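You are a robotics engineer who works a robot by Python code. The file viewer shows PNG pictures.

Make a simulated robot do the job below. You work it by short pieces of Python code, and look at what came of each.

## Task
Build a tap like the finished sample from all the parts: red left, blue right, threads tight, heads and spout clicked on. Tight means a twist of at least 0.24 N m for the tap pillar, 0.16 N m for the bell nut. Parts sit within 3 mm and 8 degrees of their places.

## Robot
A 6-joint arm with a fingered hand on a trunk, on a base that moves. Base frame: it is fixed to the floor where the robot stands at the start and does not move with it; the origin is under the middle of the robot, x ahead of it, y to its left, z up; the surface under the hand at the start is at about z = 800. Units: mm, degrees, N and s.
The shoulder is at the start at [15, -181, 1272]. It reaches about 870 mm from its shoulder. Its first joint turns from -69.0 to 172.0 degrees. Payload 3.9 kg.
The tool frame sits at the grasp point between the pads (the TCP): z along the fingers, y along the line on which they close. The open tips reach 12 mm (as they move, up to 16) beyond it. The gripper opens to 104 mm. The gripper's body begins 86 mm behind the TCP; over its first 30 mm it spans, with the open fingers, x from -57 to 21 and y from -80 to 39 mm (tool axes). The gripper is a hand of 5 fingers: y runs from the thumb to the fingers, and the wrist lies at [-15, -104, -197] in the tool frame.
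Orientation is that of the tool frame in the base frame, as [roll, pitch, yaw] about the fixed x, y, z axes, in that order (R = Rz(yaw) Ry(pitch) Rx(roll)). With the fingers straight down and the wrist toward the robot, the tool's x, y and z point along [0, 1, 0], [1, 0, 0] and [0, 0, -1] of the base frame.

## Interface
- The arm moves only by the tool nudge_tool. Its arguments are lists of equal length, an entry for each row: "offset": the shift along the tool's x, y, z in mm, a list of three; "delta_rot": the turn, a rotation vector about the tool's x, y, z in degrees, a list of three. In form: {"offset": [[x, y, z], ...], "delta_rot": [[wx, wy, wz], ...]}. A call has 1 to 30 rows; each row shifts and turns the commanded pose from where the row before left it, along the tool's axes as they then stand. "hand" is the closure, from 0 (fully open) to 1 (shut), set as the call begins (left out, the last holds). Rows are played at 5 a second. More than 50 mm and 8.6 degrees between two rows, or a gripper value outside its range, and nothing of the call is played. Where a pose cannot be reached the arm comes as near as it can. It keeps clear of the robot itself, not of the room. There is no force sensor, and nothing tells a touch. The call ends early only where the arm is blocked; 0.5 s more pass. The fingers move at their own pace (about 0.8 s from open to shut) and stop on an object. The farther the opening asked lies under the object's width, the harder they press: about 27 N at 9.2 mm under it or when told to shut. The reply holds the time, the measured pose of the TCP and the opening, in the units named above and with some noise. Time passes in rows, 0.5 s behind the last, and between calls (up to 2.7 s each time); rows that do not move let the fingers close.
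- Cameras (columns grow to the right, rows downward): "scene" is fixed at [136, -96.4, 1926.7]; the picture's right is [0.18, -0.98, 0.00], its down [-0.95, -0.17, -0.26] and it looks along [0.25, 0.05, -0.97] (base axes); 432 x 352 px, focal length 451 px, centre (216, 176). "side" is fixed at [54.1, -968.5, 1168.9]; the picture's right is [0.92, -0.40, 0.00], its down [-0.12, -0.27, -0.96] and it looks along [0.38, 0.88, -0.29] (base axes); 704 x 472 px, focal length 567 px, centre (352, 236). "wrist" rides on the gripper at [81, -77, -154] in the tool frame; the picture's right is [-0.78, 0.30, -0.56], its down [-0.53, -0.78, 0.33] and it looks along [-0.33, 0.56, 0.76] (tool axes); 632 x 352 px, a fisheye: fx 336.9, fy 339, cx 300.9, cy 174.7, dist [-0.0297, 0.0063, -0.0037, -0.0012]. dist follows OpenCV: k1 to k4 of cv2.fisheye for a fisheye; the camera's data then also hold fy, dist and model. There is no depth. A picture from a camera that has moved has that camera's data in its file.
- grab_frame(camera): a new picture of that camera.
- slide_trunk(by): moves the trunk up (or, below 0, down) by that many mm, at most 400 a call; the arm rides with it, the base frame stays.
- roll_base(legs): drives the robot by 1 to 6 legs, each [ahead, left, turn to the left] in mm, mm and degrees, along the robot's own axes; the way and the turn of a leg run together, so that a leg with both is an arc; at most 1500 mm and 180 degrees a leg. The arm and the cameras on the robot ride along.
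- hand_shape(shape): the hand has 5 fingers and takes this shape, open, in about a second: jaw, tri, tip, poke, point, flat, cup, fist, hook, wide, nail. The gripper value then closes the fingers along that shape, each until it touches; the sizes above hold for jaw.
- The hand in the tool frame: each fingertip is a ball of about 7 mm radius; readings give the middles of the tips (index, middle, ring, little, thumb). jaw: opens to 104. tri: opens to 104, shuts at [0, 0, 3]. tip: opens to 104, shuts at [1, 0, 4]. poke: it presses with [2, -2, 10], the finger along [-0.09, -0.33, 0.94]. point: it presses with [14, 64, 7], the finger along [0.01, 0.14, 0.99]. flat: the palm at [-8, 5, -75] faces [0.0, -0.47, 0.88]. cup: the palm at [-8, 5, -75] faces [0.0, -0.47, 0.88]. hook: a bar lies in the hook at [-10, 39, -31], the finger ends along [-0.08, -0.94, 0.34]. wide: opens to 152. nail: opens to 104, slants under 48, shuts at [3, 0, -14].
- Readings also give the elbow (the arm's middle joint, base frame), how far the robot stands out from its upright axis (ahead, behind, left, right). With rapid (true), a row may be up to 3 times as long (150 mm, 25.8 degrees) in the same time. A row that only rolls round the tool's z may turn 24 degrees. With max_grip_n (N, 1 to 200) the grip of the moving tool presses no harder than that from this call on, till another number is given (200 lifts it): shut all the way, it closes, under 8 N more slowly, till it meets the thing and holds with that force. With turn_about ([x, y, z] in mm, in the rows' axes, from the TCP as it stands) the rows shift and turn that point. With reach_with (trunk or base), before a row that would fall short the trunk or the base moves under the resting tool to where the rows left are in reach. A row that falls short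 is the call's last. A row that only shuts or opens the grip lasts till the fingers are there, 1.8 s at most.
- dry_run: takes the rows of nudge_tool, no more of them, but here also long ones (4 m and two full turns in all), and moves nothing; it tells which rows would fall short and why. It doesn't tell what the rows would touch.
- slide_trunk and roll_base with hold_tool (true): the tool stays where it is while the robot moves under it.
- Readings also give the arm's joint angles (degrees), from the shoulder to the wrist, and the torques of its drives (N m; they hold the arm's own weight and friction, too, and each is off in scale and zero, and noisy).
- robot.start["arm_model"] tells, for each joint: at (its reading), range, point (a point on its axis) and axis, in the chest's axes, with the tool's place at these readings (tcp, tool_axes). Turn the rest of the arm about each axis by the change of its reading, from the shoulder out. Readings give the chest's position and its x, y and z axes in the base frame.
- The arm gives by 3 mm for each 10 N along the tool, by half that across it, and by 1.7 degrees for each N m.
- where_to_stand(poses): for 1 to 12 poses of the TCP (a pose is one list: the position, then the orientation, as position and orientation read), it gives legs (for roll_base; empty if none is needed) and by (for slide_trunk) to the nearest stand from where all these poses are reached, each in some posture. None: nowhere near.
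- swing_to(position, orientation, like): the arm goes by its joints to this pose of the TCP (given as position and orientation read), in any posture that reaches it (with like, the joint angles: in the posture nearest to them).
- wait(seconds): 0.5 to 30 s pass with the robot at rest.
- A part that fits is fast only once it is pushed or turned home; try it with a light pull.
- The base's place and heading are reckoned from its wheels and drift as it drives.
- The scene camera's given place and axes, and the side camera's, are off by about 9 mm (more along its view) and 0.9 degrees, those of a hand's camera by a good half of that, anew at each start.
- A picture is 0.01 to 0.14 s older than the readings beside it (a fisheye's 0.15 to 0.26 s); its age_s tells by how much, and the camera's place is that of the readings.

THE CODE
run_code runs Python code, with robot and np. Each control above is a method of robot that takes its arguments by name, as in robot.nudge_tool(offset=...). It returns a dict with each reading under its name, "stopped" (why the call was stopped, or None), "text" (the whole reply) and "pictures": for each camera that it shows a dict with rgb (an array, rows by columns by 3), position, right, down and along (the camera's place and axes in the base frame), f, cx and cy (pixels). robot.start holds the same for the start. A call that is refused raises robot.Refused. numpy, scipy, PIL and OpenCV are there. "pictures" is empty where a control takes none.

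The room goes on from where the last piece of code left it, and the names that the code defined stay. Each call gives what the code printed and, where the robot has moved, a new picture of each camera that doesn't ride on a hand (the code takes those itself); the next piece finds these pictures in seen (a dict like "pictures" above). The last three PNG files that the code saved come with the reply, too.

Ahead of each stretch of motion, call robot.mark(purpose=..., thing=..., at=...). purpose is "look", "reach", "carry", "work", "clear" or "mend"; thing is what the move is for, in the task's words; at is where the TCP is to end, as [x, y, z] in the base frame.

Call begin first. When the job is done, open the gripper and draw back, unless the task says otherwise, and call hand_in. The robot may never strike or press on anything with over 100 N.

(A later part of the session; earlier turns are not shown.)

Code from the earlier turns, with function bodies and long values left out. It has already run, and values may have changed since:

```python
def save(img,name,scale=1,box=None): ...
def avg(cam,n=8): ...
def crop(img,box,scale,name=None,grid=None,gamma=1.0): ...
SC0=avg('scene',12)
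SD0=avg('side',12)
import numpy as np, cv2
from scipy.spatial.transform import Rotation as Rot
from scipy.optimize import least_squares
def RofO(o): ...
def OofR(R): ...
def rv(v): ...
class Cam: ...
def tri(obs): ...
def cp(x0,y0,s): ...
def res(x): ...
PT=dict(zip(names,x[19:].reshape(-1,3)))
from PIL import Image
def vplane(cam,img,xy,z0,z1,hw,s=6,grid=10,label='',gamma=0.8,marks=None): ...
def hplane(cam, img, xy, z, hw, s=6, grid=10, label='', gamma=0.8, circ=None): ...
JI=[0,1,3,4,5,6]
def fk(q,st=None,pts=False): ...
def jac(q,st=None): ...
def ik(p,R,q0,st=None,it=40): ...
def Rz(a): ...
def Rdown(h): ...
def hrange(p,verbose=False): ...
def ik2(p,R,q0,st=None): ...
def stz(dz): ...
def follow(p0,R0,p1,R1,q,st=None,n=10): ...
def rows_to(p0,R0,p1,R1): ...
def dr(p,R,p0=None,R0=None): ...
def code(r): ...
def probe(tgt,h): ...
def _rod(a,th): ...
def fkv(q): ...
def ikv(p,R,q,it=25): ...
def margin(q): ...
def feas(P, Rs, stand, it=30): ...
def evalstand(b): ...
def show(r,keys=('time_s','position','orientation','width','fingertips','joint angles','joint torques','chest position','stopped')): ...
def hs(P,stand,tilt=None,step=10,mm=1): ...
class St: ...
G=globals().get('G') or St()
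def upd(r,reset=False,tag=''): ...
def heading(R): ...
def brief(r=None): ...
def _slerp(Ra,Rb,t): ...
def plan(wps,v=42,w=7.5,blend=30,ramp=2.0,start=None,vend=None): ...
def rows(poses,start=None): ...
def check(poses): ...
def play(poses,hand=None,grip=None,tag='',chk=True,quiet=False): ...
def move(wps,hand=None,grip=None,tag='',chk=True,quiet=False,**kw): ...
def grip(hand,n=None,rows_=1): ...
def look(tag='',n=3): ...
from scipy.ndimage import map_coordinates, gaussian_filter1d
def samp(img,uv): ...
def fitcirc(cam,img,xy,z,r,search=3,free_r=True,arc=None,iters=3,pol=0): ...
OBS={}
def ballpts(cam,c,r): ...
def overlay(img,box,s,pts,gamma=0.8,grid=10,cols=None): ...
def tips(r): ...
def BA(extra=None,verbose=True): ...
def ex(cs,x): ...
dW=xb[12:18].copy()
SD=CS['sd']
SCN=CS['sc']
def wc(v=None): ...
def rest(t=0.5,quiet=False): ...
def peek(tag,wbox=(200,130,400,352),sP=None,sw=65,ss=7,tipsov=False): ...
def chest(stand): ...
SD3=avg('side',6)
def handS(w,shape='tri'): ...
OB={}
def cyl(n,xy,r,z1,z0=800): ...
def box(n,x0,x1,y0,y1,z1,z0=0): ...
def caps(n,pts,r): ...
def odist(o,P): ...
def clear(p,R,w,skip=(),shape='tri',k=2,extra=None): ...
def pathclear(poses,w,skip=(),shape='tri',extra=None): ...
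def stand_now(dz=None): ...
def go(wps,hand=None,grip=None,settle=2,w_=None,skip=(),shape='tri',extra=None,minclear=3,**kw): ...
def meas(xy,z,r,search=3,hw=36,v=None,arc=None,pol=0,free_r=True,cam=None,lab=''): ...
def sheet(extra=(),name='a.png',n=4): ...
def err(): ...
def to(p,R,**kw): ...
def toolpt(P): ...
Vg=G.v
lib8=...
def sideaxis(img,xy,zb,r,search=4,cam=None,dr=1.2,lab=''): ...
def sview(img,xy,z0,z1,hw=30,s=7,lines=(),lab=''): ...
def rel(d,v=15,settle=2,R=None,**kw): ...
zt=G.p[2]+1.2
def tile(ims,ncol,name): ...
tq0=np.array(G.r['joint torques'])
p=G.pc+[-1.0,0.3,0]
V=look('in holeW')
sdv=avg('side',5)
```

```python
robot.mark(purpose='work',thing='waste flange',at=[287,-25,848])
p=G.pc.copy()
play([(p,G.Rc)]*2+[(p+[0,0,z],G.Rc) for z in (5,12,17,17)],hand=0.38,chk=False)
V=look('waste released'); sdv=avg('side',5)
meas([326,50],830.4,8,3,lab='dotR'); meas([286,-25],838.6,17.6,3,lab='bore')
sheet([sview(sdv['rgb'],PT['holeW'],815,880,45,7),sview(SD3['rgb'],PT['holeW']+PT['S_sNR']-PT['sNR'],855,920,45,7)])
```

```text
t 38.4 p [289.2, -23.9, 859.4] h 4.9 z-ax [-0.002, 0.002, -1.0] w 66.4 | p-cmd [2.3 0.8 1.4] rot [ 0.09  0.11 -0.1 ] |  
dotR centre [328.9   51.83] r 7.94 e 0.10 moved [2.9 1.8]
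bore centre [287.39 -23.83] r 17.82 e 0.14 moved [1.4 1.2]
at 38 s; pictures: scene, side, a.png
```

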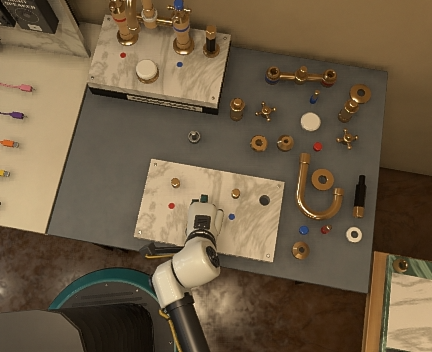

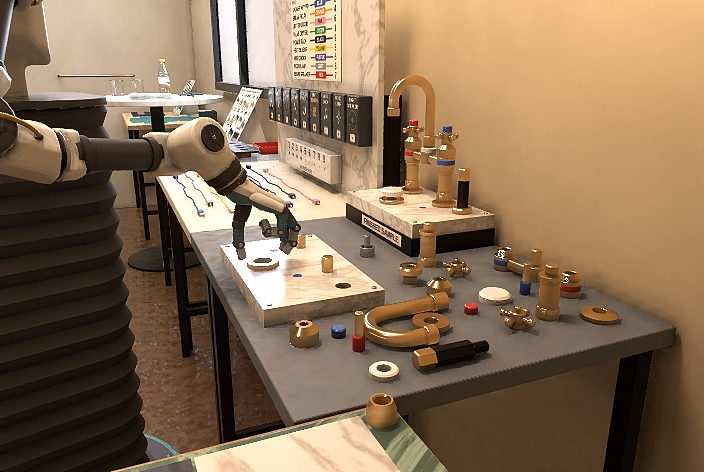

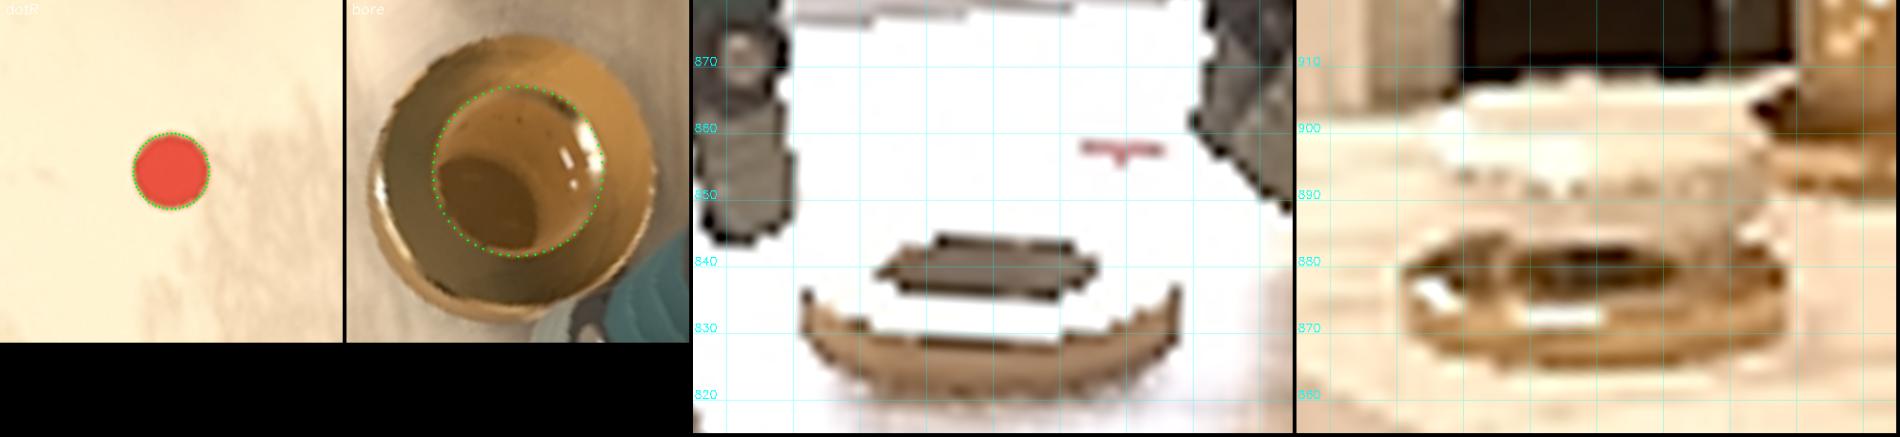

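```python
p=G.pc+[-1.2,0,0]; tq0=np.array(G.r['joint torques'])
play([(p,G.Rc)]+[(p+[0,0,-z],G.Rc) for z in (3,7,10,12.5,14,14)],hand=0.71,chk=False); print(np.array(G.r['joint torques'])-tq0)
def force(tq0,r=None):
    r=r or G.r; p,R,J=jac(np.array(r['joint angles']),r); d=(np.array(r['joint torques'])-tq0)[JI]
    A=J[:3].T/1000; W=1/np.array([.8,.8,.5,.12,.12,.08]); return -np.linalg.lstsq(A*W[:,None],d*W,rcond=None)[0]
print('force on hand',force(tq0))
sdv=avg('side',5); a1=sview(sdv['rgb'],PT['holeW'],815,880,45,7)
del OB['waste']; cyl('waste',[286.5,-25],29,839)
for h in range(-60,61,20): print(h,clear([517.5,31,836],Rdown(h),35,('stem','table')),end=' ')
robot.mark(purpose='reach',thing='strainer stem',at=[517.5,31,836])
go([(G.pc+[0,0,30],G.Rc),([400,0,900],Rdown(0)),([516,29.5,888],Rdown(-5))],hand=0.68,skip=('waste','plate'),blend=40)
V=look('above stem'); crop(V['rgb'],(0,0,632,352),2,'b.png',20)
cs_=meas([517.5,31],844,5,2.5,lab='stem top',hw=25); meas([517.5,31],820.5,14.8,2,lab='cup',hw=25); sdv=avg('side',5)
sheet([a1,sview(sdv['rgb'],PT['holeW'],815,880,45,7),sview(sdv['rgb'],PT['stem'],790,855,25,7)],n=3)
```

```text
t 40.3 p [285.9, -24.6, 851.1] h 5.0 z-ax [-0.002, 0.003, -1.0] w 31.4 | p-cmd [0.2 0.1 7.1] rot [0.19 0.12 0.  ] |  
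[-0.73 -1.37  0.16 -3.15  0.56 -0.13 -0.12]
force on hand [-6.04 -0.48 11.87]
-60 [(37.4, 'sample'), (46.9, 'sampletap')] -40 [(26.2, 'sample'), (50.1, 'plate')] -20 [(20.2, 'sample'), (44.2, 'sampletap')] 0 [(20.3, 'sample'), (42.7, 'plate')] 20 [(20.2, 'sample'), (44.2, 'sampletap')] 40 [(26.2, 'sample'), (40.1, 'sampletap')] 60 [(21.7, 'sample'), (38.1, 'sampletap')] clear [(33.3, 'stem'), (34.9, 'table'), (38.4, 'sample')] 9
t 43.4 p [519.7, 27.4, 891.6] h -4.8 z-ax [-0.003, 0.0, -1.0] w 31.7 | p-cmd [ 3.7 -2.1  3.6] rot [0.02 0.2  0.2 ] |  
stem top centre [518.28  29.64] r 5.94 e 0.14 moved [ 0.8 -1.4]
cup centre [517.87  30.08] r 15.35 e 0.23 moved [ 0.4 -0.9]
at 43 s; pictures: scene, side, b.png, a.png
```

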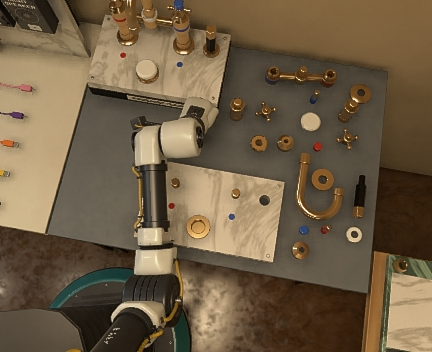

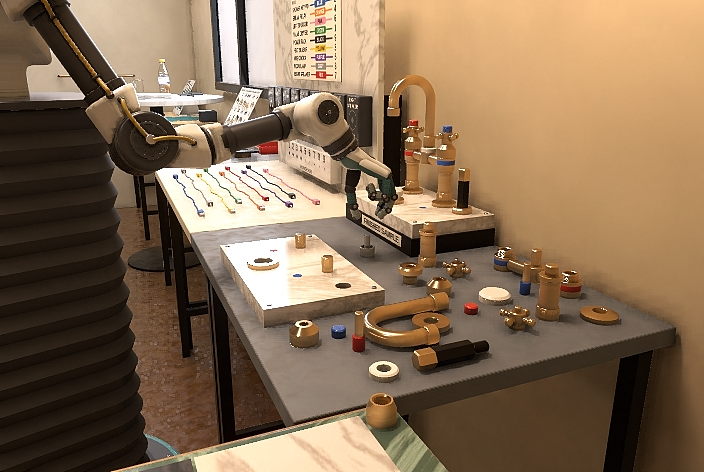

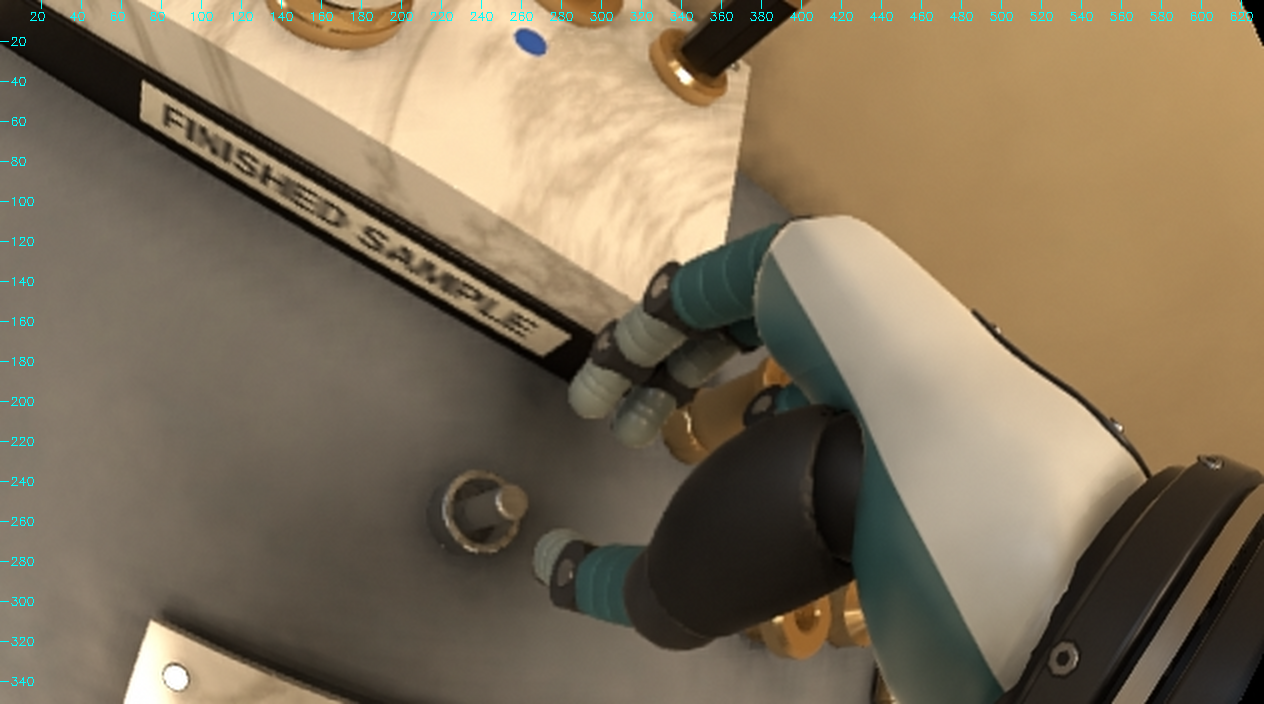

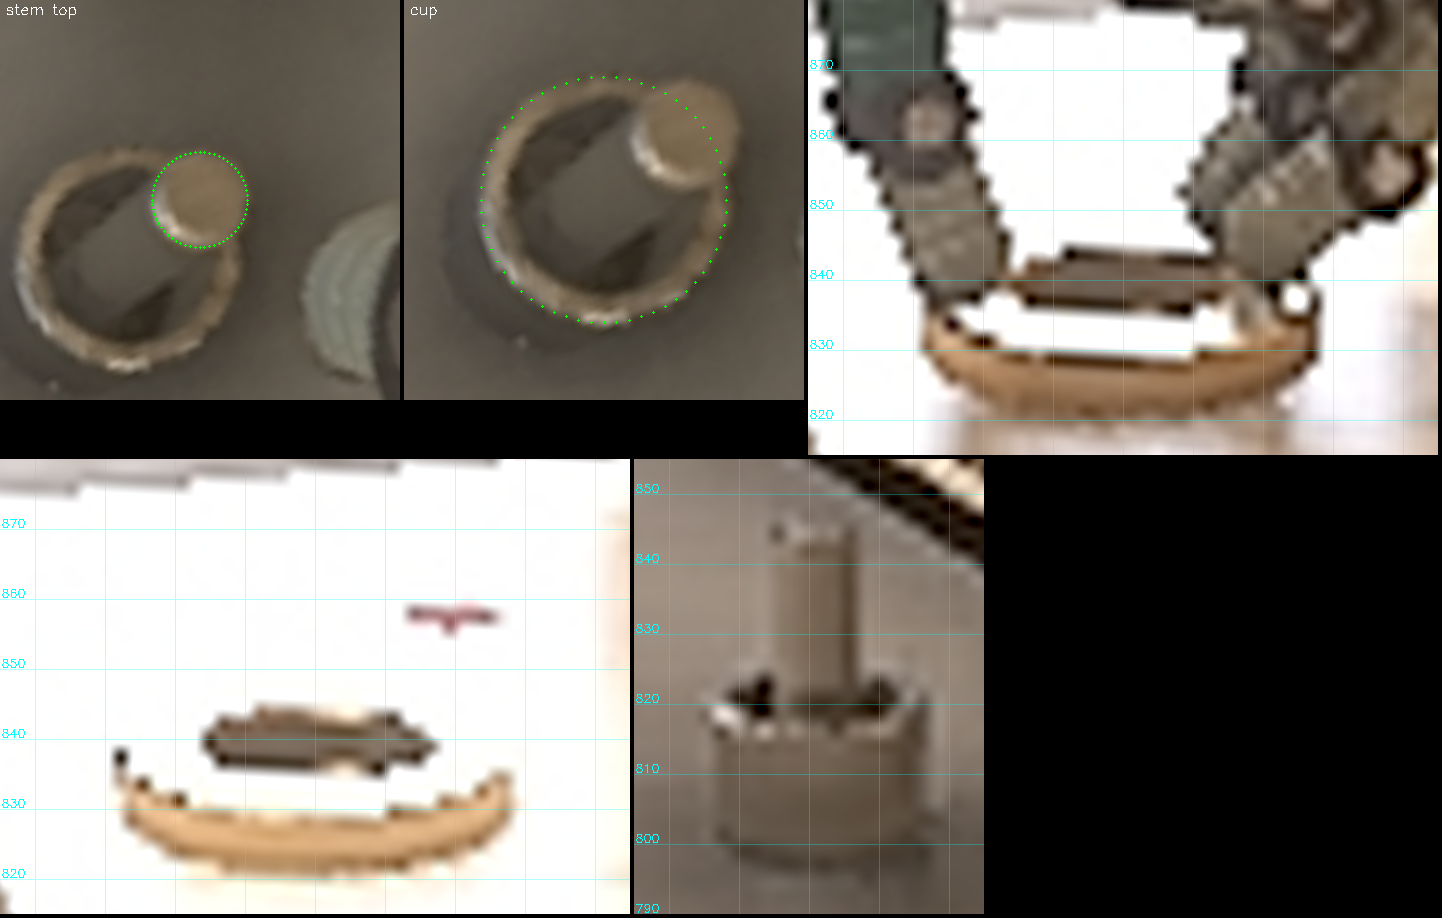

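```python
cts=np.array([RofO(v['r']['orientation']).T@(Cam(v).pos-v['r']['position']) for v in G.views]); CT=np.median(cts,0); print(CT,cts.std(0),cts[-1])
CR=Rot.from_matrix([RofO(v['r']['orientation']).T@Cam(v).R for v in G.views]).mean().as_matrix()
def vpose(v=None):
    c=Cam(v or G.v); R=c.R@CR.T; return c.pos-R@CT,R
def verr(): return vpose()[0]-G.pc
def to(p,R,**kw): return go([(np.array(p,float)-verr(),R)],**kw)
def toolpt(P,v=None):
    p,R=vpose(v); return R.T@(np.array(P)-p)
print(vpose()[0],G.p,G.pc)
to([518,29.9,839],Rdown(-5),v=22,skip=('stem',),settle=0)
grip(1.0,12); print(G.r['fingertips'])
V=peek('grip stem',tipsov=True,sw=35,ss=11,wbox=(230,160,370,300)); print(vpose()[0])
```

```text
[  81.26  -77.   -154.85] [0.82 0.7  0.57] [  81.77  -77.25 -155.23]
[519.55  27.96 891.99] [519.7  27.4 891.6] [516.   29.5 888. ]
clear [(23.4, 'sample'), (23.5, 'table'), (40.8, 'plate')] 5
t 44.8 p [515.5, 30.9, 836.0] h -4.8 z-ax [-0.005, 0.0, -1.0] w 31.7 | p-cmd [ 1.  -0.5  1. ] rot [0.03 0.3  0.2 ] |  
t 46.5 p [515.5, 30.6, 836.2] h -4.8 z-ax [-0.003, 0.0, -1.0] w 3.4 | p-cmd [ 1.  -0.8  1.2] rot [0.02 0.2  0.2 ] |  
[[8.8, 11.8, 4.5], [-8.5, 5.7, 2.9], [-24.2, -7.4, -59.9], [-34.9, -7.6, -66.0], [0.5, -8.7, 3.2]]
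[515.6   31.59 836.24]
at 47 s; pictures: scene, side, a.png
```

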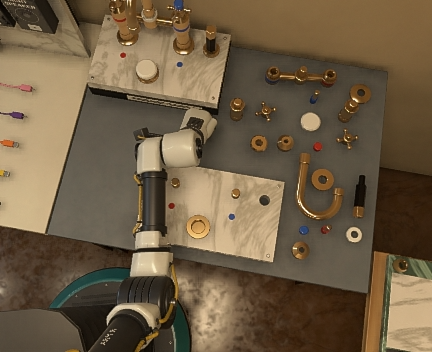

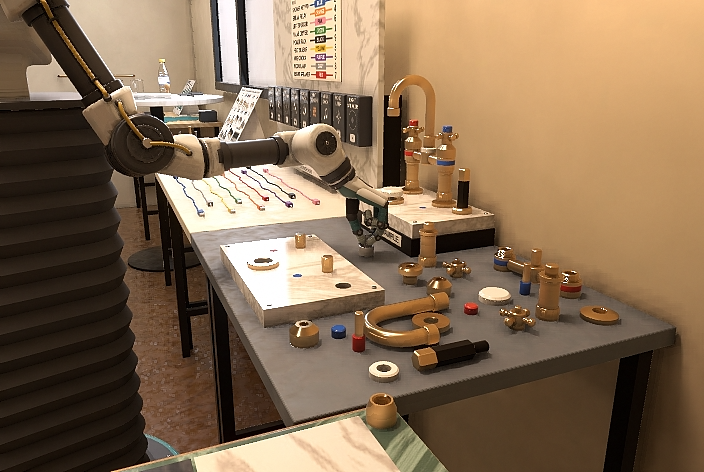

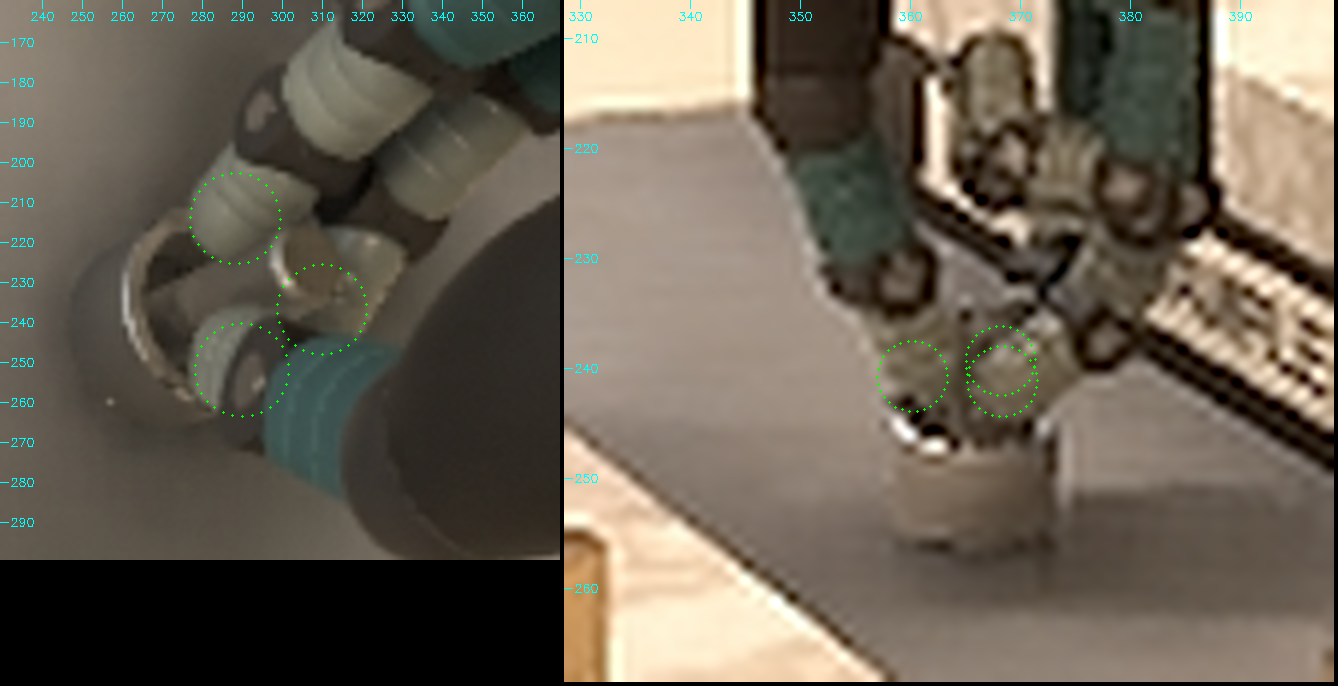

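```python
robot.mark(purpose='carry',thing='strainer stem',at=[286,-25,850])
go([(G.pc+[0,0,55],G.Rc),([440,0,898],Rdown(-5)),([285,-25.3,897],Rdown(-5))],skip=('stem',),extra=[[0,0,22,16]],v=38,blend=25,settle=3)
print(G.r['fingertips'])
V=look('stem over waste'); sdv=avg('side',5); print(vpose()[0])
meas([327,51],830.4,8,3,lab='dotR',hw=20); cb=meas([286,-25],838.8,17.6,3,lab='bore',arc=(30,230))
o1,u=sideaxis(sdv['rgb'],PT['holeW'],(864,876),15); o2,_=sideaxis(sdv['rgb'],PT['holeW'],(829,834),28.5)
sheet([sview(sdv['rgb'],PT['holeW'],820,915,35,7),crop(V['rgb'],(200,170,350,310),5,grid=10)],n=2)
```

```text
clear [(-0.8, 'table'), (20.0, 'waste'), (28.6, 'plate')] 10
Traceback (most recent call last):
  File "code49", line 3, in <module>
    go([(G.pc+[0,0,55],G.Rc),([440,0,898],Rdown(-5)),([285,-25.3,897],Rdown(-5))],skip=('stem',),extra=[[0,0,22,16]],v=38,blend=25,settle=3)
    ~~^^^^^^^^^^^^^^^^^^^^^^^^^^^^^^^^^^^^^^^^^^^^^^^^^^^^^^^^^^^^^^^^^^^^^^^^^^^^^^^^^^^^^^^^^^^^^^^^^^^^^^^^^^^^^^^^^^^^^^^^^^^^^^^^^^^^^^
  File "code39", line 5, in go
    if pc[0][0]<minclear: raise RuntimeError('too close')
                          ^^^^^^^^^^^^^^^^^^^^^^^^^^^^^^^
RuntimeError: too close
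at 47 s; pictures: none, as the robot has not moved
```

```python
go([(G.pc+[0,0,55],G.Rc),([440,0,898],Rdown(-5)),([285,-25.3,897],Rdown(-5))],skip=('stem','table'),extra=[[0,0,22,16]],v=38,blend=25,settle=3)
print(G.r['fingertips'])
V=look('stem over waste'); sdv=avg('side',5); print(vpose()[0])
meas([327,51],830.4,8,3,lab='dotR',hw=20); cb=meas([286,-25],838.8,17.6,3,lab='bore',arc=(30,230))
o1,u=sideaxis(sdv['rgb'],PT['holeW'],(864,876),15); o2,_=sideaxis(sdv['rgb'],PT['holeW'],(829,834),28.5)
sheet([sview(sdv['rgb'],PT['holeW'],820,915,35,7),crop(V['rgb'],(200,170,350,310),5,grid=10)],n=2)
```

```text
clear [(20.0, 'waste'), (28.6, 'plate'), (31.5, 'sample')] 10
t 50.1 p [286.2, -26.7, 898.6] h -4.8 z-ax [-0.003, 0.0, -1.0] w 1.7 | p-cmd [ 1.2 -1.4  1.6] rot [0.02 0.2  0.2 ] |  
[[8.8, 11.8, 4.5], [-8.9, 3.4, 3.2], [-25.4, -4.0, -65.3], [-36.7, -6.6, -71.5], [0.0, -6.8, 1.9]]
[285.99 -26.53 897.1 ]
dotR centre [326.76  52.13] r 7.86 e 0.10 moved [-0.2  1.1]
bore centre [286.62 -22.63] r 17.53 e 0.22 moved [0.6 2.4]
 side offset 3.90 r 14.60 u [ 0.97 -0.24]
 side offset 0.40 r 27.30 u [ 0.97 -0.24]
at 50 s; pictures: scene, side, a.png
```

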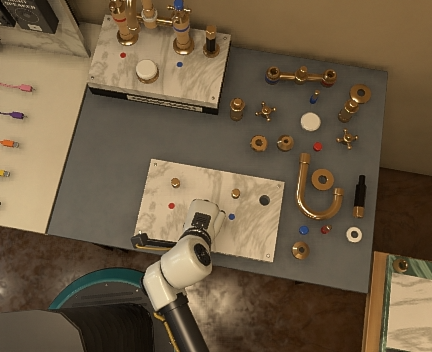

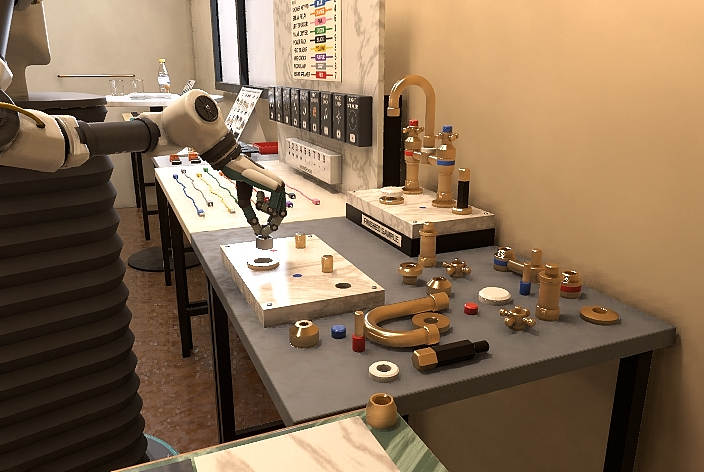

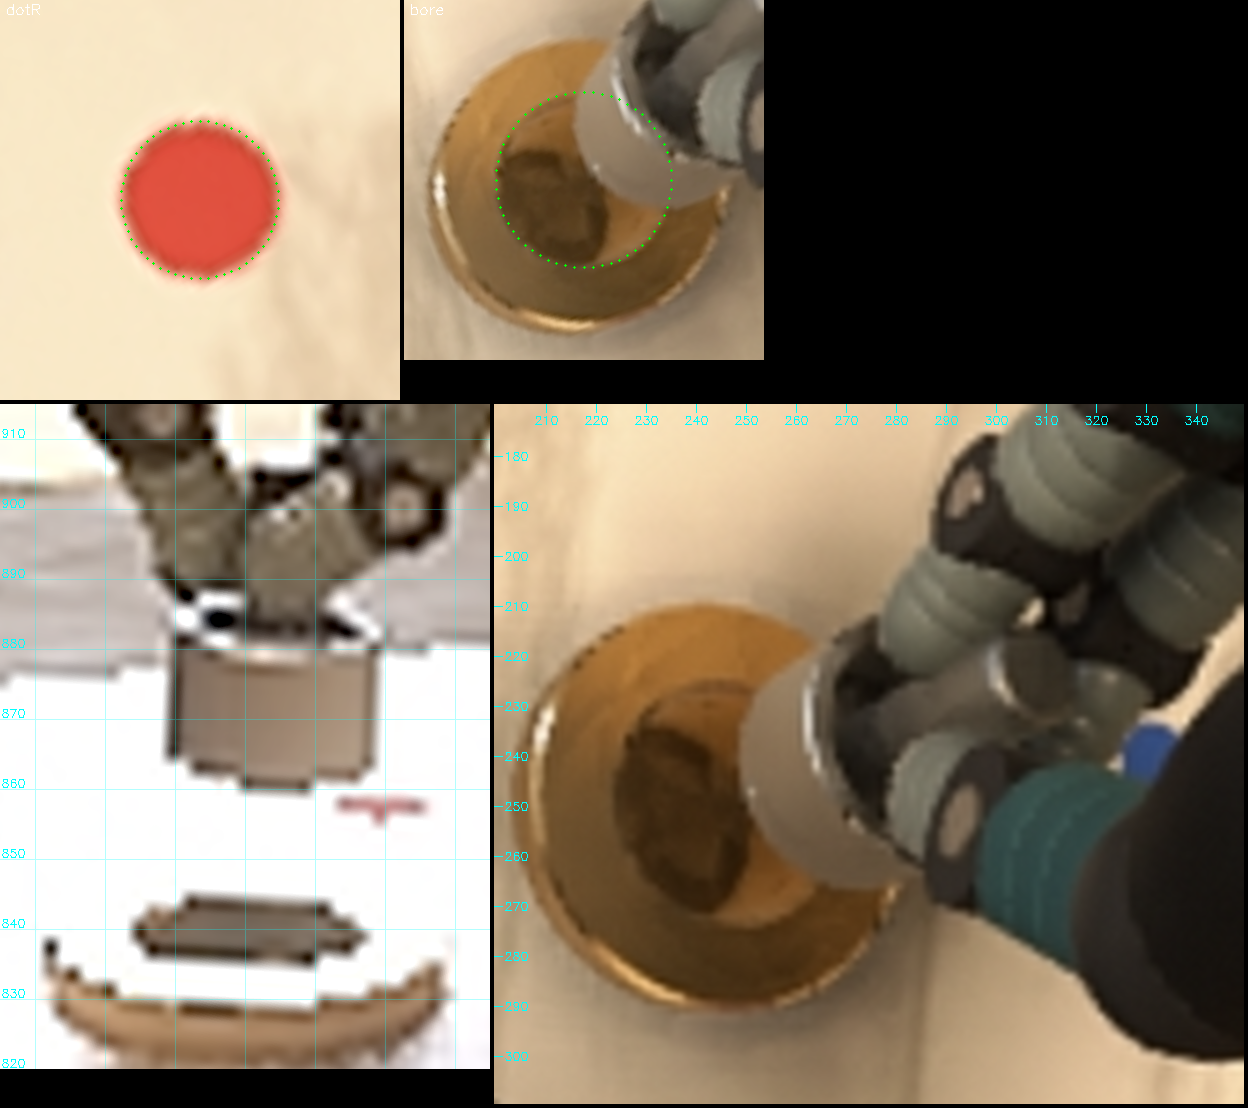

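```python
lib9=r'''
class Part:
    def __init__(s,prof,circ=None,sil=None):
        s.prof=np.array(prof,float); s.circ=circ if circ is not None else [tuple(p) for p in prof if p[0]>0]
        s.sil=sil if sil is not None else [(a,b) for a,b in zip(prof[:-1],prof[1:]) if b[1]-a[1]>2 and min(a[0],b[0])>0]
        s.z0=s.prof[:,1].min(); s.rm=s.prof[:,0].max(); s.z1=s.prof[:,1].max()
        s.mask=np.zeros((int((s.z1-s.z0)*10)+3,int(s.rm*10)+3),np.uint8)
        cv2.fillPoly(s.mask,[np.round((s.prof-[0,s.z0])*10).astype(np.int32)],1)
        m=np.c_[s.mask[:,::-1],s.mask]; m=cv2.erode(np.pad(m,4),np.ones((7,7),np.uint8))[4:-4,4:-4]; s.er=m[:,s.mask.shape[1]:]
    def inside(s,L,dil=False):
        r=(np.hypot(L[...,0],L[...,1])*10).astype(int); z=((L[...,2]-s.z0)*10).astype(int)
        ok=(r<s.mask.shape[1])&(z>=0)&(z<s.mask.shape[0]); o=np.zeros(r.shape,bool); o[ok]=(s.mask if dil else s.er)[z[ok],r[ok]]>0; return o
    def samples(s,camL):
        P=[];T=[]
        for c in s.circ:
            r,z=c[:2]; n=max(16,int(2*np.pi*r/1.6)); a=np.arange(n)*2*np.pi/n
            P.append(np.c_[r*np.cos(a),r*np.sin(a),np.full(n,z)]); T.append(np.c_[-np.sin(a),np.cos(a),np.zeros(n)])
        D=np.hypot(*camL[:2]); az=np.arctan2(camL[1],camL[0])
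        for (r0,z0),(r1,z1) in s.sil:
            k=(r1-r0)/(z1-z0); cs=(r0+k*(camL[2]-z0))/D
            if abs(cs)>=1: continue
            t=np.linspace(0.05,0.95,max(2,int((z1-z0)/1.6)))
            for sg in (-1,1):
                a=az+sg*np.arccos(cs); r=r0+(r1-r0)*t
                P.append(np.c_[r*np.cos(a),r*np.sin(a),z0+(z1-z0)*t]); T.append(np.tile([k*np.cos(a),k*np.sin(a),1.],(len(t),1)))
        P=np.concatenate(P); T=np.concatenate(T)
        d=camL-P; d/=np.linalg.norm(d,axis=1,keepdims=True); t=np.arange(0.5,110,0.5)
        vis=~s.inside(P[:,None]+d[:,None]*t[None,:,None]).any(1)
        return P[vis],T[vis]
def poseR(x): return rv([x[3],x[4],0])
def hidden(P,cam,occ):
    d=cam.pos-P; D=np.linalg.norm(d,axis=1,keepdims=True); d=d/D; h=np.zeros(len(P),bool)
    for o in occ:
        if isinstance(o,np.ndarray):
            q=o[None,:,:3]-P[:,None]; t=(q*d[:,None]).sum(2); dist=np.linalg.norm(q-t[...,None]*d[:,None],axis=2)
            h|=((dist<o[None,:,3])&(t>-1)&(t<D-30)).any(1)
        else:
            part,x=o; t=np.arange(1,260,1.5); Pw=P[:,None]+d[:,None]*t[None,:,None]
            for e in ([0,0,0],[1.5,0,0],[-1.5,0,0],[0,1.5,0],[0,-1.5,0]): h|=part.inside((Pw+e-x[:3])@poseR(x),True).any(1)
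    return h
def handW(p,R,w,shape='tri',m=1.5):
    S=handS(w,shape)[:-8]; return np.c_[p+S[:,:3]@R.T,S[:,3]+m]
def feat(img):
    a=np.log(img.astype(np.float32)+25); return np.stack([a.mean(2),(a[...,0]-a[...,2])*1.5,(a[...,0]-a[...,1])*1.5],-1).astype(np.float32)
def edges(F,cam,P,T,search):
    uv=cam.proj(P); t2=cam.proj(P+T*0.2)-uv; t2/=np.linalg.norm(t2,axis=1,keepdims=True)+1e-9; n=np.c_[-t2[:,1],t2[:,0]]
    s=np.arange(-search-1,search+1.001,0.1); q=uv[:,None]+n[:,None]*s[None,:,None]
    ok=((q[...,0]>1)&(q[...,0]<F.shape[1]-2)&(q[...,1]>1)&(q[...,1]<F.shape[0]-2)).all(1)&(((P-cam.pos)@cam.R[:,2])>10)
    q=np.clip(q,0,2000)
    a=sum(samp(F,q+t2[:,None]*k) for k in (-0.8,0,0.8))/3
    g=np.linalg.norm(gaussian_filter1d(a,3,axis=1,order=1,mode='nearest'),axis=2)*10
    pk=np.zeros_like(g); pk[:,1:-1]=np.where((g[:,1:-1]>=g[:,2:])&(g[:,1:-1]>g[:,:-2]),g[:,1:-1],0); pk[:,np.abs(s)>search]=0
    sc_=np.sqrt(pk)*np.exp(-0.5*(s/(0.8*search))**2); k=sc_.argmax(1); st=pk[np.arange(len(k)),k]
    ok&=st>0.03
    return uv+n*s[k][:,None],n,np.minimum(1,st/0.15),ok
def fitpart(part,x0,obs,sig=(5,5,5,3,3),searches=(4,2.5,1.5,1.2),lab='',draw=True,ds=None):
    # obs: list of (cam,img,occluders,sigma_px)
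    x0=np.array(x0,float); x=x0.copy(); Fs=[feat(o[1]) for o in obs]; sig=np.array(sig,float)
    for se in searches:
        M=[]
        for (cam,img,occ,sp),F in zip(obs,Fs):
            R=poseR(x); L,T=part.samples((cam.pos-x[:3])@R); P=x[:3]+L@R.T; v=~hidden(P,cam,occ); L,T,P=L[v],T[v],P[v]
            if len(L)==0: M.append(None); continue
            ppm=cam.f/np.linalg.norm(cam.pos-x[:3])
            E,n,w,ok=edges(F,cam,P,T@R.T,max(1.0,se*ppm)); M.append((cam,L[ok],E[ok],n[ok],w[ok]/sp,L))
        def f(y):
            R=poseR(y); r=[((m[0].proj(y[:3]+m[1]@R.T)-m[2])*m[3]).sum(1)*m[4] for m in M if m is not None]
            r=np.concatenate(r); r=np.sign(r)*np.sqrt(np.log1p(r*r))
            return np.r_[r*0.35,(y-x0)/sig]
        s=least_squares(f,x); x=s.x
    cov=np.linalg.inv(s.jac.T@s.jac)
    print(lab,'pose',x.round(2),'sd',np.sqrt(np.diag(cov)).round(2),'n',[0 if m is None else len(m[1]) for m in M])
    if draw:
        for m,o in zip(M,obs):
            if m is None: continue
            uv=m[0].proj(x[:3]+m[5]@poseR(x).T); lo=np.maximum(uv.min(0)-8,0).astype(int); hi=np.minimum(uv.max(0)+9,o[1].shape[1::-1]).astype(int)
            if (hi-lo).min()<4: continue
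            G.ims.append(overlay(o[1],(lo[0],lo[1],hi[0],hi[1]),max(2,int((ds or 460)/(hi-lo).max())),[uv],grid=None))
    return x
PL=dict(dot=55.,wx=95.,sy=148.5,far=55.,near=145.,left=150.,right=191.,ins=13.,rd=8.,rw=20.5,rs=13.5,rsc=4.75,wy=0.,sx=0.)
X0,Y0,Z0=382.,-25.,830.
def platepts(PL,holes=()):
    P=[];T=[];W=[]
    def circ(x,y,z,r,n,w):
        a=np.arange(n)*2*np.pi/n; P.append(np.c_[X0+x+r*np.cos(a),Y0+y+r*np.sin(a),np.full(n,z)]); T.append(np.c_[-np.sin(a),np.cos(a),np.zeros(n)]); W.append(np.full(n,w))
    def line(a,b,n,w):
        t=np.linspace(0.02,0.98,n)[:,None]; a=np.array([X0+a[0],Y0+a[1],Z0]); b=np.array([X0+b[0],Y0+b[1],Z0]); P.append(a+(b-a)*t); T.append(np.tile((b-a)/np.linalg.norm(b-a),(n,1))); W.append(np.full(n,w))
    for y in (75,-75): circ(-PL['dot'],y,Z0+0.2,PL['rd'],32,1)
    if 'W' in holes: circ(-PL['wx'],PL['wy'],Z0,PL['rw'],40,1)
    if 'S' in holes: circ(PL['sx'],-PL['sy'],Z0,PL['rs'],32,1)
    f,n,l,r=PL['far'],-PL['near'],PL['left'],-PL['right']; i=PL['ins']
    for x in (f-i,n+i):
        for y in (l-i,r+i): circ(x,y,Z0+0.8,PL['rsc'],20,0.6)
    line((f,l),(f,r),60,.7); line((n,l),(n,r),60,.7); line((f,l),(n,l),40,.7); line((f,r),(n,r),40,.7)
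    return np.concatenate(P),np.concatenate(T),np.concatenate(W)
def camW(c,d):
    c=c.copy(); c.pos=c.pos+d[:3]; c.R=rv(d[3:6])@c.R; return c
def platematch(cam,F,occ,holes,se):
    P,T,W=platepts(PL,holes); idx=np.where(~hidden(P,cam,occ))[0]
    E,n,w,ok=edges(F,cam,P[idx],T[idx],se); return idx[ok],E[ok],n[ok],(w*W[idx])[ok]
def pnp(cam0,img,occ=(),holes=(),sig=(3,3,2,.15,.15,.5),searches=(7,4,2.5,1.5,1.2),draw=None):
    F=feat(img); d=np.zeros(6); P=platepts(PL,holes)[0]
    for se in searches:
        idx,E,n,w=platematch(camW(cam0,d),F,occ,holes,se)
        def f(y):
            r=((camW(cam0,y).proj(P[idx])-E)*n).sum(1)*w/max(0.3,se*0.15); return np.r_[np.sign(r)*np.sqrt(np.log1p(r*r))*0.5,y/np.array(sig)]
        s=least_squares(f,d); d=s.x
    c=camW(cam0,d); r=((c.proj(P[idx])-E)*n).sum(1); sd_=np.sqrt(np.diag(np.linalg.inv(s.jac.T@s.jac)))
    if draw: Image.fromarray(overlay(img,(0,0,img.shape[1],img.shape[0]),2,[c.proj(P[idx])],grid=None,gamma=1)).save(draw)
    return c,d,len(idx),np.median(np.abs(r)),sd_,(idx,E,n,w)
'''
open('lib9.py','w').write(lib9); exec(lib9)
def hocc(v,shape='tri'):
    p,R=vpose(v); return handW(p,R,v['r']['width'],shape,3)
def ball(p,r): return np.array([np.r_[p,r]])
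CALV={}
for i,v in enumerate(G.views):
    if v['tag'] in ('start','way1','B over studL','over holeW','near holeW','in holeW','waste released','stem over waste','above stem','above waste'):
        holes=('W','S') if i<12 else ('S',)
        occ=[hocc(v)]+([ball(vpose(v)[0],36)] if 'holeW' in v['tag'] or 'stem over' in v['tag'] else [])
        c,d,n,e,sd_,m=pnp(wc(v),v['rgb'],occ,holes,draw='b.png' if v['tag']=='over holeW' else None); CALV[i]=(c,holes,m,occ); print(i,v['tag'],d,n,round(e,2),sd_[:3])
c,d,n,e,sd_,m=pnp(SD,SD0['rgb'],(),('W','S'),sig=(3,3,3,.2,.2,.2),searches=(2.5,2,1.5,1)); CALV['sd']=(c,('W','S'),m,()); print(d,n,e)
c,d,n,e,sd_,m=pnp(SCN,SC0['rgb'],(),('W','S'),sig=(3,3,3,.2,.2,.2),searches=(2.5,2,1.5,1)); CALV['sc']=(c,('W','S'),m,()); print(d,n,e)
```

```text
0 start [ 0.26  1.12 -0.08  0.02 -0.    0.18] 105 0.11 [1.05 0.99 1.29]
1 way1 [-0.7  -0.62 -0.78 -0.01  0.02  0.26] 76 0.12 [0.9  0.79 1.35]
10 B over studL [ 1.12 -1.28 -1.82 -0.03  0.06  0.45] 121 0.3 [0.72 0.6  0.5 ]
11 above waste [ 0.84 -0.8  -0.29 -0.01 -0.01  0.34] 40 0.11 [0.56 1.02 1.86]
14 over holeW [ 1.06 -2.18 -1.21 -0.02  0.09  0.46] 175 0.11 [0.36 0.57 0.53]
15 near holeW [ 1.84 -1.22 -0.46 -0.03  0.09  0.45] 167 0.11 [0.3  0.5  0.45]
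16 in holeW [ 1.14 -1.94 -0.08 -0.01  0.11  0.51] 138 0.15 [0.26 0.5  0.46]
17 waste released [ 0.41 -2.92 -2.17 -0.02  0.12  0.45] 156 0.11 [0.29 0.51 0.48]
18 above stem [ 0.87  0.5  -0.24  0.   -0.01  0.13] 35 0.25 [0.61 0.61 1.74]
20 stem over waste [ 0.98 -2.88 -0.64 -0.05  0.07  0.46] 188 0.11 [0.44 0.55 0.53]
[ 2.66 -0.48  0.05 -0.01  0.07  0.2 ] 409 0.19869885161722348
[ 0.51 -0.04 -1.77 -0.03  0.06  0.23] 413 0.19614825261705632
at 50 s; pictures: b.png
```

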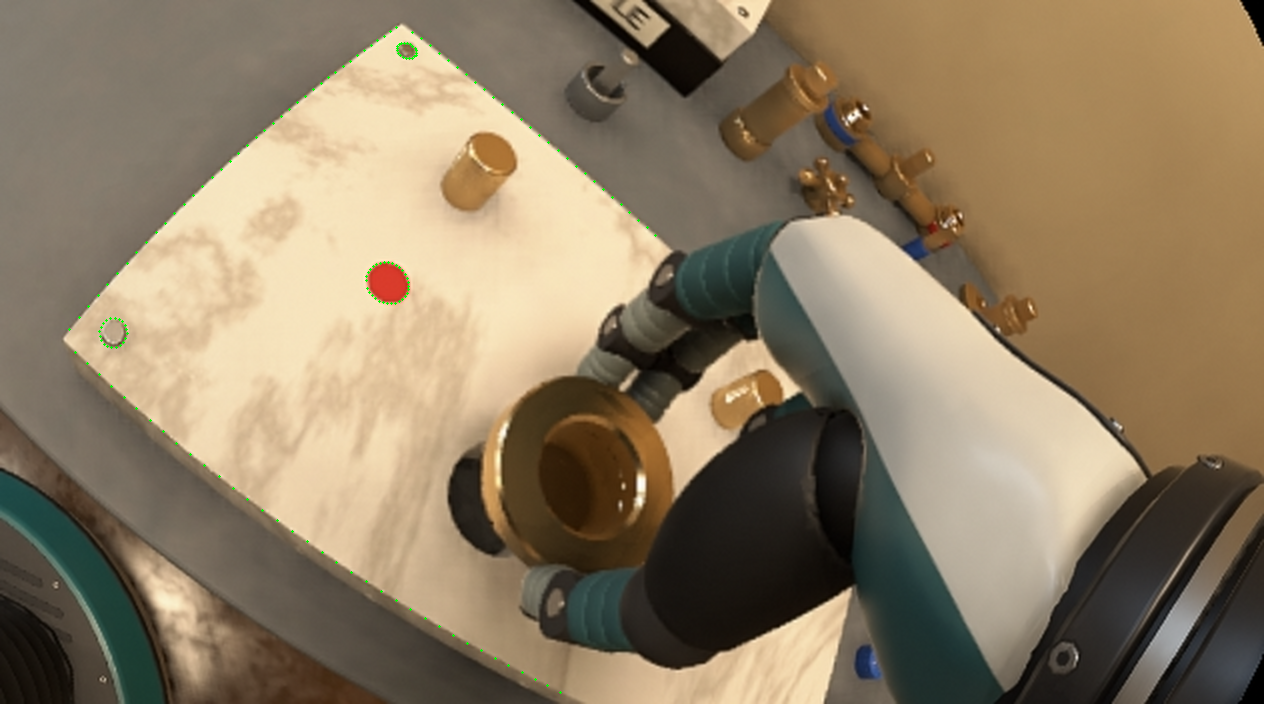

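```python
keys=['dot','wx','sy','far','near','left','right','ins','rd','rw','rs','rsc','wy','sx']; vk=list(CALV)
def fj(x):
    pl=dict(zip(keys,x[:len(keys)])); r=[]
    PP={h:platepts(pl,h)[0] for h in (('W','S'),('S',))}
    for j,k in enumerate(vk):
        c,holes,(idx,E,n,w),_=CALV[k]; d=x[len(keys)+6*j:][:6]
        e=((camW(c,d).proj(PP[holes][idx])-E)*n).sum(1)*w/0.25; r+=[np.sign(e)*np.sqrt(np.log1p(e*e))*0.5,d/[3,3,2,.12,.12,.4]]
    r.append((x[:len(keys)]-[PL[k] for k in keys])/1.5)
    return np.concatenate(r)
s=least_squares(fj,np.r_[[PL[k] for k in keys],np.zeros(6*len(vk))]); sdv_=np.sqrt(np.diag(np.linalg.inv(s.jac.T@s.jac)))
print({k:(round(a,2),round(b,2)) for k,a,b in zip(keys,s.x.tolist(),sdv_.tolist())}); print(s.x[len(keys):].reshape(-1,6))
STUD=Part([(0,0),(10,0),(10,26.5),(8.5,28),(0,28)],circ=[(10,0),(8.5,28)])
for i in (10,14,20):
    c=CALV[i][0]; fitpart(STUD,[382,50,830,0,0],[(c,G.views[i]['rgb'],CALV[i][3],0.4)],sig=(3,3,.01,.01,.01),searches=(2,1.5,1),lab='studL%d'%i,ds=300)
for y in (50,-100): fitpart(STUD,[382,y,830,0,0],[(CALV['sd'][0],SD0['rgb'],[],0.4)],sig=(1,1,1,.01,.01),searches=(2,1.5,1),lab='side',ds=300)
sheet(n=5)
```

```text
{'dot': (54.86, 0.54), 'wx': (94.88, 0.57), 'sy': (148.42, 0.35), 'far': (55.21, 0.57), 'near': (145.35, 0.55), 'left': (150.26, 0.14), 'right': (190.54, 0.36), 'ins': (13.06, 0.06), 'rd': (7.52, 0.04), 'rw': (19.94, 0.15), 'rs': (13.15, 0.11), 'rsc': (4.52, 0.05), 'wy': (0.17, 0.25), 'sx': (0.01, 0.58)}
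[[ 0.19  0.7  -1.2  -0.01 -0.   -0.01]
 [ 0.08  0.34  0.37  0.01  0.    0.06]
 [ 0.16  0.54  0.49 -0.04  0.03 -0.1 ]
 [ 0.22  0.45 -0.2   0.   -0.    0.04]
 [-0.41  0.2   0.45 -0.02 -0.   -0.01]
 [-0.49  0.31  0.21 -0.03 -0.04 -0.01]
 [-0.34  0.08  0.48 -0.01  0.03  0.01]
 [-0.45  0.14  0.3   0.   -0.02 -0.01]
 [ 0.07  0.29 -0.71  0.   -0.    0.12]
 [-0.3   0.12  0.66 -0.01  0.03 -0.  ]
 [ 0.72 -1.13  0.65 -0.01  0.    0.07]
 [ 0.08  0.27 -0.1  -0.    0.    0.04]]
studL10 pose [382.44  49.71 830.     0.    -0.  ] sd [0.2  0.2  0.01 0.01 0.01] n [86]
studL14 pose [382.78  49.97 830.    -0.     0.  ] sd [0.27 0.17 0.01 0.01 0.01] n [82]
studL20 pose [382.58  50.04 830.    -0.     0.  ] sd [0.24 0.17 0.01 0.01 0.01] n [83]
side pose [382.44  49.87 830.01  -0.    -0.  ] sd [0.46 0.92 0.48 0.01 0.01] n [87]
side pose [ 382.27 -100.02  830.07   -0.      0.  ] sd [0.46 0.9  0.48 0.01 0.01] n [84]
at 50 s; pictures: a.png
```

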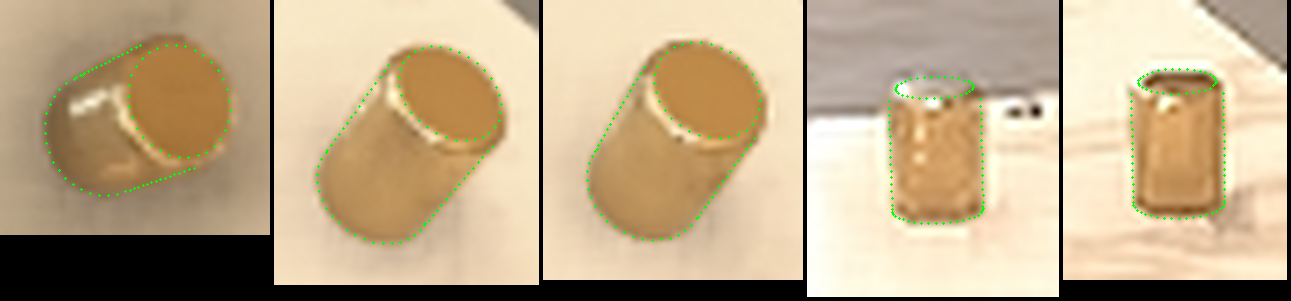

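```python
PL.update(dict(zip(keys,s.x[:len(keys)].tolist())))
for j,k in enumerate(vk): CALV[k]=(camW(CALV[k][0],s.x[len(keys)+6*j:][:6]),)+CALV[k][1:]
SD=CALV['sd'][0]; SCN=CALV['sc'][0]
PW={}
for n,o in OBS.items():
    ob=[({'sd':SD,'sc':SCN,0:CALV[0][0],1:CALV[1][0]}[k],uv) for k,uv in o.items() if k!=2]
    if len(ob)>1: PW[n]=tri(ob)[0]
print({n:PW[n].round(1).tolist() for n in PW if n[0] not in 'sd' or n=='stem'})
lib10=r'''
def toW(p): return Rz(G.Ta)@np.array(p,float)+G.Tt
def toO(p): return (Rz(-G.Ta)@(np.array(p,float)-G.Tt))
def upd(r,reset=False,tag=''):
    G.r=r; G.p=toW(r['position']); G.R=Rz(G.Ta)@RofO(r['orientation'])
    G.log.append({k:v for k,v in r.items() if k not in('pictures','text')}|{'tag':tag})
    if reset: G.pc=G.p.copy(); G.Rc=G.R.copy()
def brief(r=None):
    print('t',G.r['time_s'],'p',G.p.round(1),'h %.1f'%heading(G.R),'z-ax',G.R[:,2].round(3).tolist(),'w',G.r['width'],'| p-cmd',(G.p-G.pc).round(1),'rot',np.degrees(Rot.from_matrix(G.R@G.Rc.T).as_rotvec()).round(2),'|',G.r['stopped'] or '')
def setT(a,t):
    pc,Rc,p,R=toO(G.pc),Rz(-G.Ta)@G.Rc,toO(G.p),Rz(-G.Ta)@G.R
    G.Ta,G.Tt=a,np.array(t,float); G.pc,G.Rc,G.p,G.R=toW(pc),Rz(a)@Rc,toW(p),Rz(a)@R
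def wc0(v=None):
    c=Cam(v or G.v).adj(dW); c.pos=toW(c.pos); c.R=Rz(G.Ta)@c.R; return c
def wc(v=None):
    v=v or G.v
    return v['cam'] if 'cam' in v else wc0(v)
_c=Cam(G.views[0]); _a=_c.adj(dW); _dR=_c.R.T@_a.R; _dp=_c.R.T@(_a.pos-_c.pos)
def vpose(v=None):
    c=wc(v); R0=c.R@_dR.T; p0=c.pos-R0@_dp; R=R0@CR.T; return p0-R@CT,R
def tips(r=None):
    p,R=vpose(); return p+np.array(G.r['fingertips'])@R.T
def mark(purpose,thing,at): robot.mark(purpose=purpose,thing=thing,at=toO(at).round(0).tolist())
def stand_now(dz=None):
    x,y,h=G.r['robot x, y, heading']; q=toW([x,y,0]); return (q[0],q[1],h+G.Ta,(G.r['chest position'][2]-1271.8)/0.97 if dz is None else dz)
def locate(occ=(),newT=False,draw=None,sig=None):
    v=G.v; v.pop('cam',None); c0=wc0(v); p,R=vpose(v); oc=[handW(p,R,v['r']['width'],G.shape,3)]+list(occ)+G.fixed
    if newT: c,d,n,e,sd_,m=pnp(c0,v['rgb'],oc,G.holes,sig=(8,8,2,.15,.15,1.),searches=(14,9,6,4,2.5,1.5,1.2),draw=draw)
    else: c,d,n,e,sd_,m=pnp(c0,v['rgb'],oc,G.holes,sig=sig or (1.3,1.3,1.3,.1,.1,.12),searches=(5,3,2,1.5,1.2),draw=draw)
    print('locate d',d.round(2),'n',n,'e %.2f'%e,'sd',sd_[:3].round(2))
    if newT:
        a=G.Ta+d[5]; pO=Cam(v).adj(dW).pos; t=c.pos-Rz(a)@pO; t[2]=G.Tt[2]; setT(a,t); print('T',round(a,2),t.round(1))
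    v['cam']=c; p,R=vpose(v); print('tool W',p.round(2),'-cmd',(p-G.pc).round(1)); G.occ=[handW(p,R,v['r']['width'],G.shape,1.5)]
    return c
def snap(tag,occ=(),loc=True,**kw):
    look(tag); G.sd=avg('side',4)
    if loc: locate(occ,**kw)
    else: p,R=vpose(); G.occ=[handW(p,R,G.r['width'],G.shape,1.5)]; print('tool W',p.round(2),'-cmd',(p-G.pc).round(1))
def obs2(occ=(),side=True,sp=0.4): return [(wc(),G.v['rgb'],G.occ+list(occ),sp)]+([(SD,G.sd['rgb'],G.occ+list(occ),0.45)] if side else [])
'''
open('lib10.py','w').write(lib10)
G.Ta=0.; G.Tt=np.zeros(3); G.shape='tri'; G.holes=('S',); G.fixed=[]
exec(lib10)
ts=[CALV[i][0].pos-Rz(0.45)@Cam(G.views[i]).adj(dW).pos for i in (10,14,15,16,17,20)]; print(np.array(ts)); setT(0.45,np.mean(ts,0))
WASTE=Part([(0,0),(18,0),(19,1),(19,22),(28,22),(29,23),(29,29),(28,30),(17.6,30),(16.2,28.5),(16.2,4),(0,4)],circ=[(29,23),(28,30),(17.6,30)])
STEM=Part([(0,0),(14,0),(15,1),(15,20),(12.5,20),(12.5,3),(6,3),(6,43),(5,44),(0,44)],circ=[(15,0.7),(15,20),(12.7,20),(5.8,43.6)])
G.sd=sdv; locate([ball(G.p+[0,0,-20],22)],draw='b.png')
xs=fitpart(STEM,[289,-28,863,0,0],obs2(),lab='stem')
xw=fitpart(WASTE,[287,-25,808,0,0],obs2([(STEM,xs)]),sig=(2,2,.3,.1,.1),searches=(2,1.5,1),lab='waste'); sheet()
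```

```text
{'cNL': [236.8, 124.6, 830.8], 'cFL': [436.9, 126.3, 830.2], 'cFR': [437.2, -215.6, 829.8], 'cNR': [236.7, -215.8, 829.3], 'holeW': [287.0, -25.0, 829.9], 'holeS': [382.0, -173.1, 830.0], 'capB': [329.7, -282.0, 812.1], 'capR': [552.6, -289.3, 811.7], 'plug': [617.5, -261.7, 812.1], 'pil1': [605.6, -65.0, 884.7], 'pil2': [653.1, -349.1, 884.8], 'waste': [518.0, -36.3, 830.3], 'holder': [527.3, -136.3, 831.5], 'bell1': [545.7, -204.3, 828.3], 'bell2': [278.5, -279.8, 827.7], 'ring': [341.4, -406.1, 810.4], 'flN': [263.9, -390.9, 813.0], 'flF': [723.8, -384.4, 811.8], 'cartB': [681.8, -261.4, 854.8], 'brB': [728.6, -143.0, 840.5], 'brR': [747.8, -292.7, 839.4], 'brC': [738.2, -218.3, 859.2], 'head1': [620.4, -141.0, 833.6], 'head2': [584.0, -359.9, 832.4], 'stem': [517.6, 31.0, 843.5], 'S_sNR': [610.3, -2.5, 871.0], 'S_cNR': [597.3, -15.6, 869.7], 'S_sFR': [784.2, -2.1, 870.6], 'S_sNL': [610.5, 311.4, 871.5], 'S_dotB': [687.6, 99.9, 870.6]}
[[ 2.51 -3.2  -1.32]
 [ 1.01 -3.58 -0.76]
 [ 1.71 -2.53 -0.25]
 [ 1.18 -3.47  0.4 ]
 [ 0.34 -4.4  -1.87]
 [ 1.15 -4.47  0.01]]
locate d [-0.43 -0.94  0.24 -0.02  0.01  0.01] n 205 e 0.10 sd [0.29 0.37 0.32]
tool W [287.05 -28.87 896.72] -cmd [ 0.5 -2.2  0.4]
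stem pose [289.31 -28.08 864.02   0.17   2.58] sd [0.3  0.26 0.31 0.55 0.64] n [99, 120]
waste pose [287.33 -24.82 808.13   0.     0.  ] sd [0.14 0.15 0.19 0.1  0.1 ] n [178, 223]
at 50 s; pictures: b.png, a.png
```

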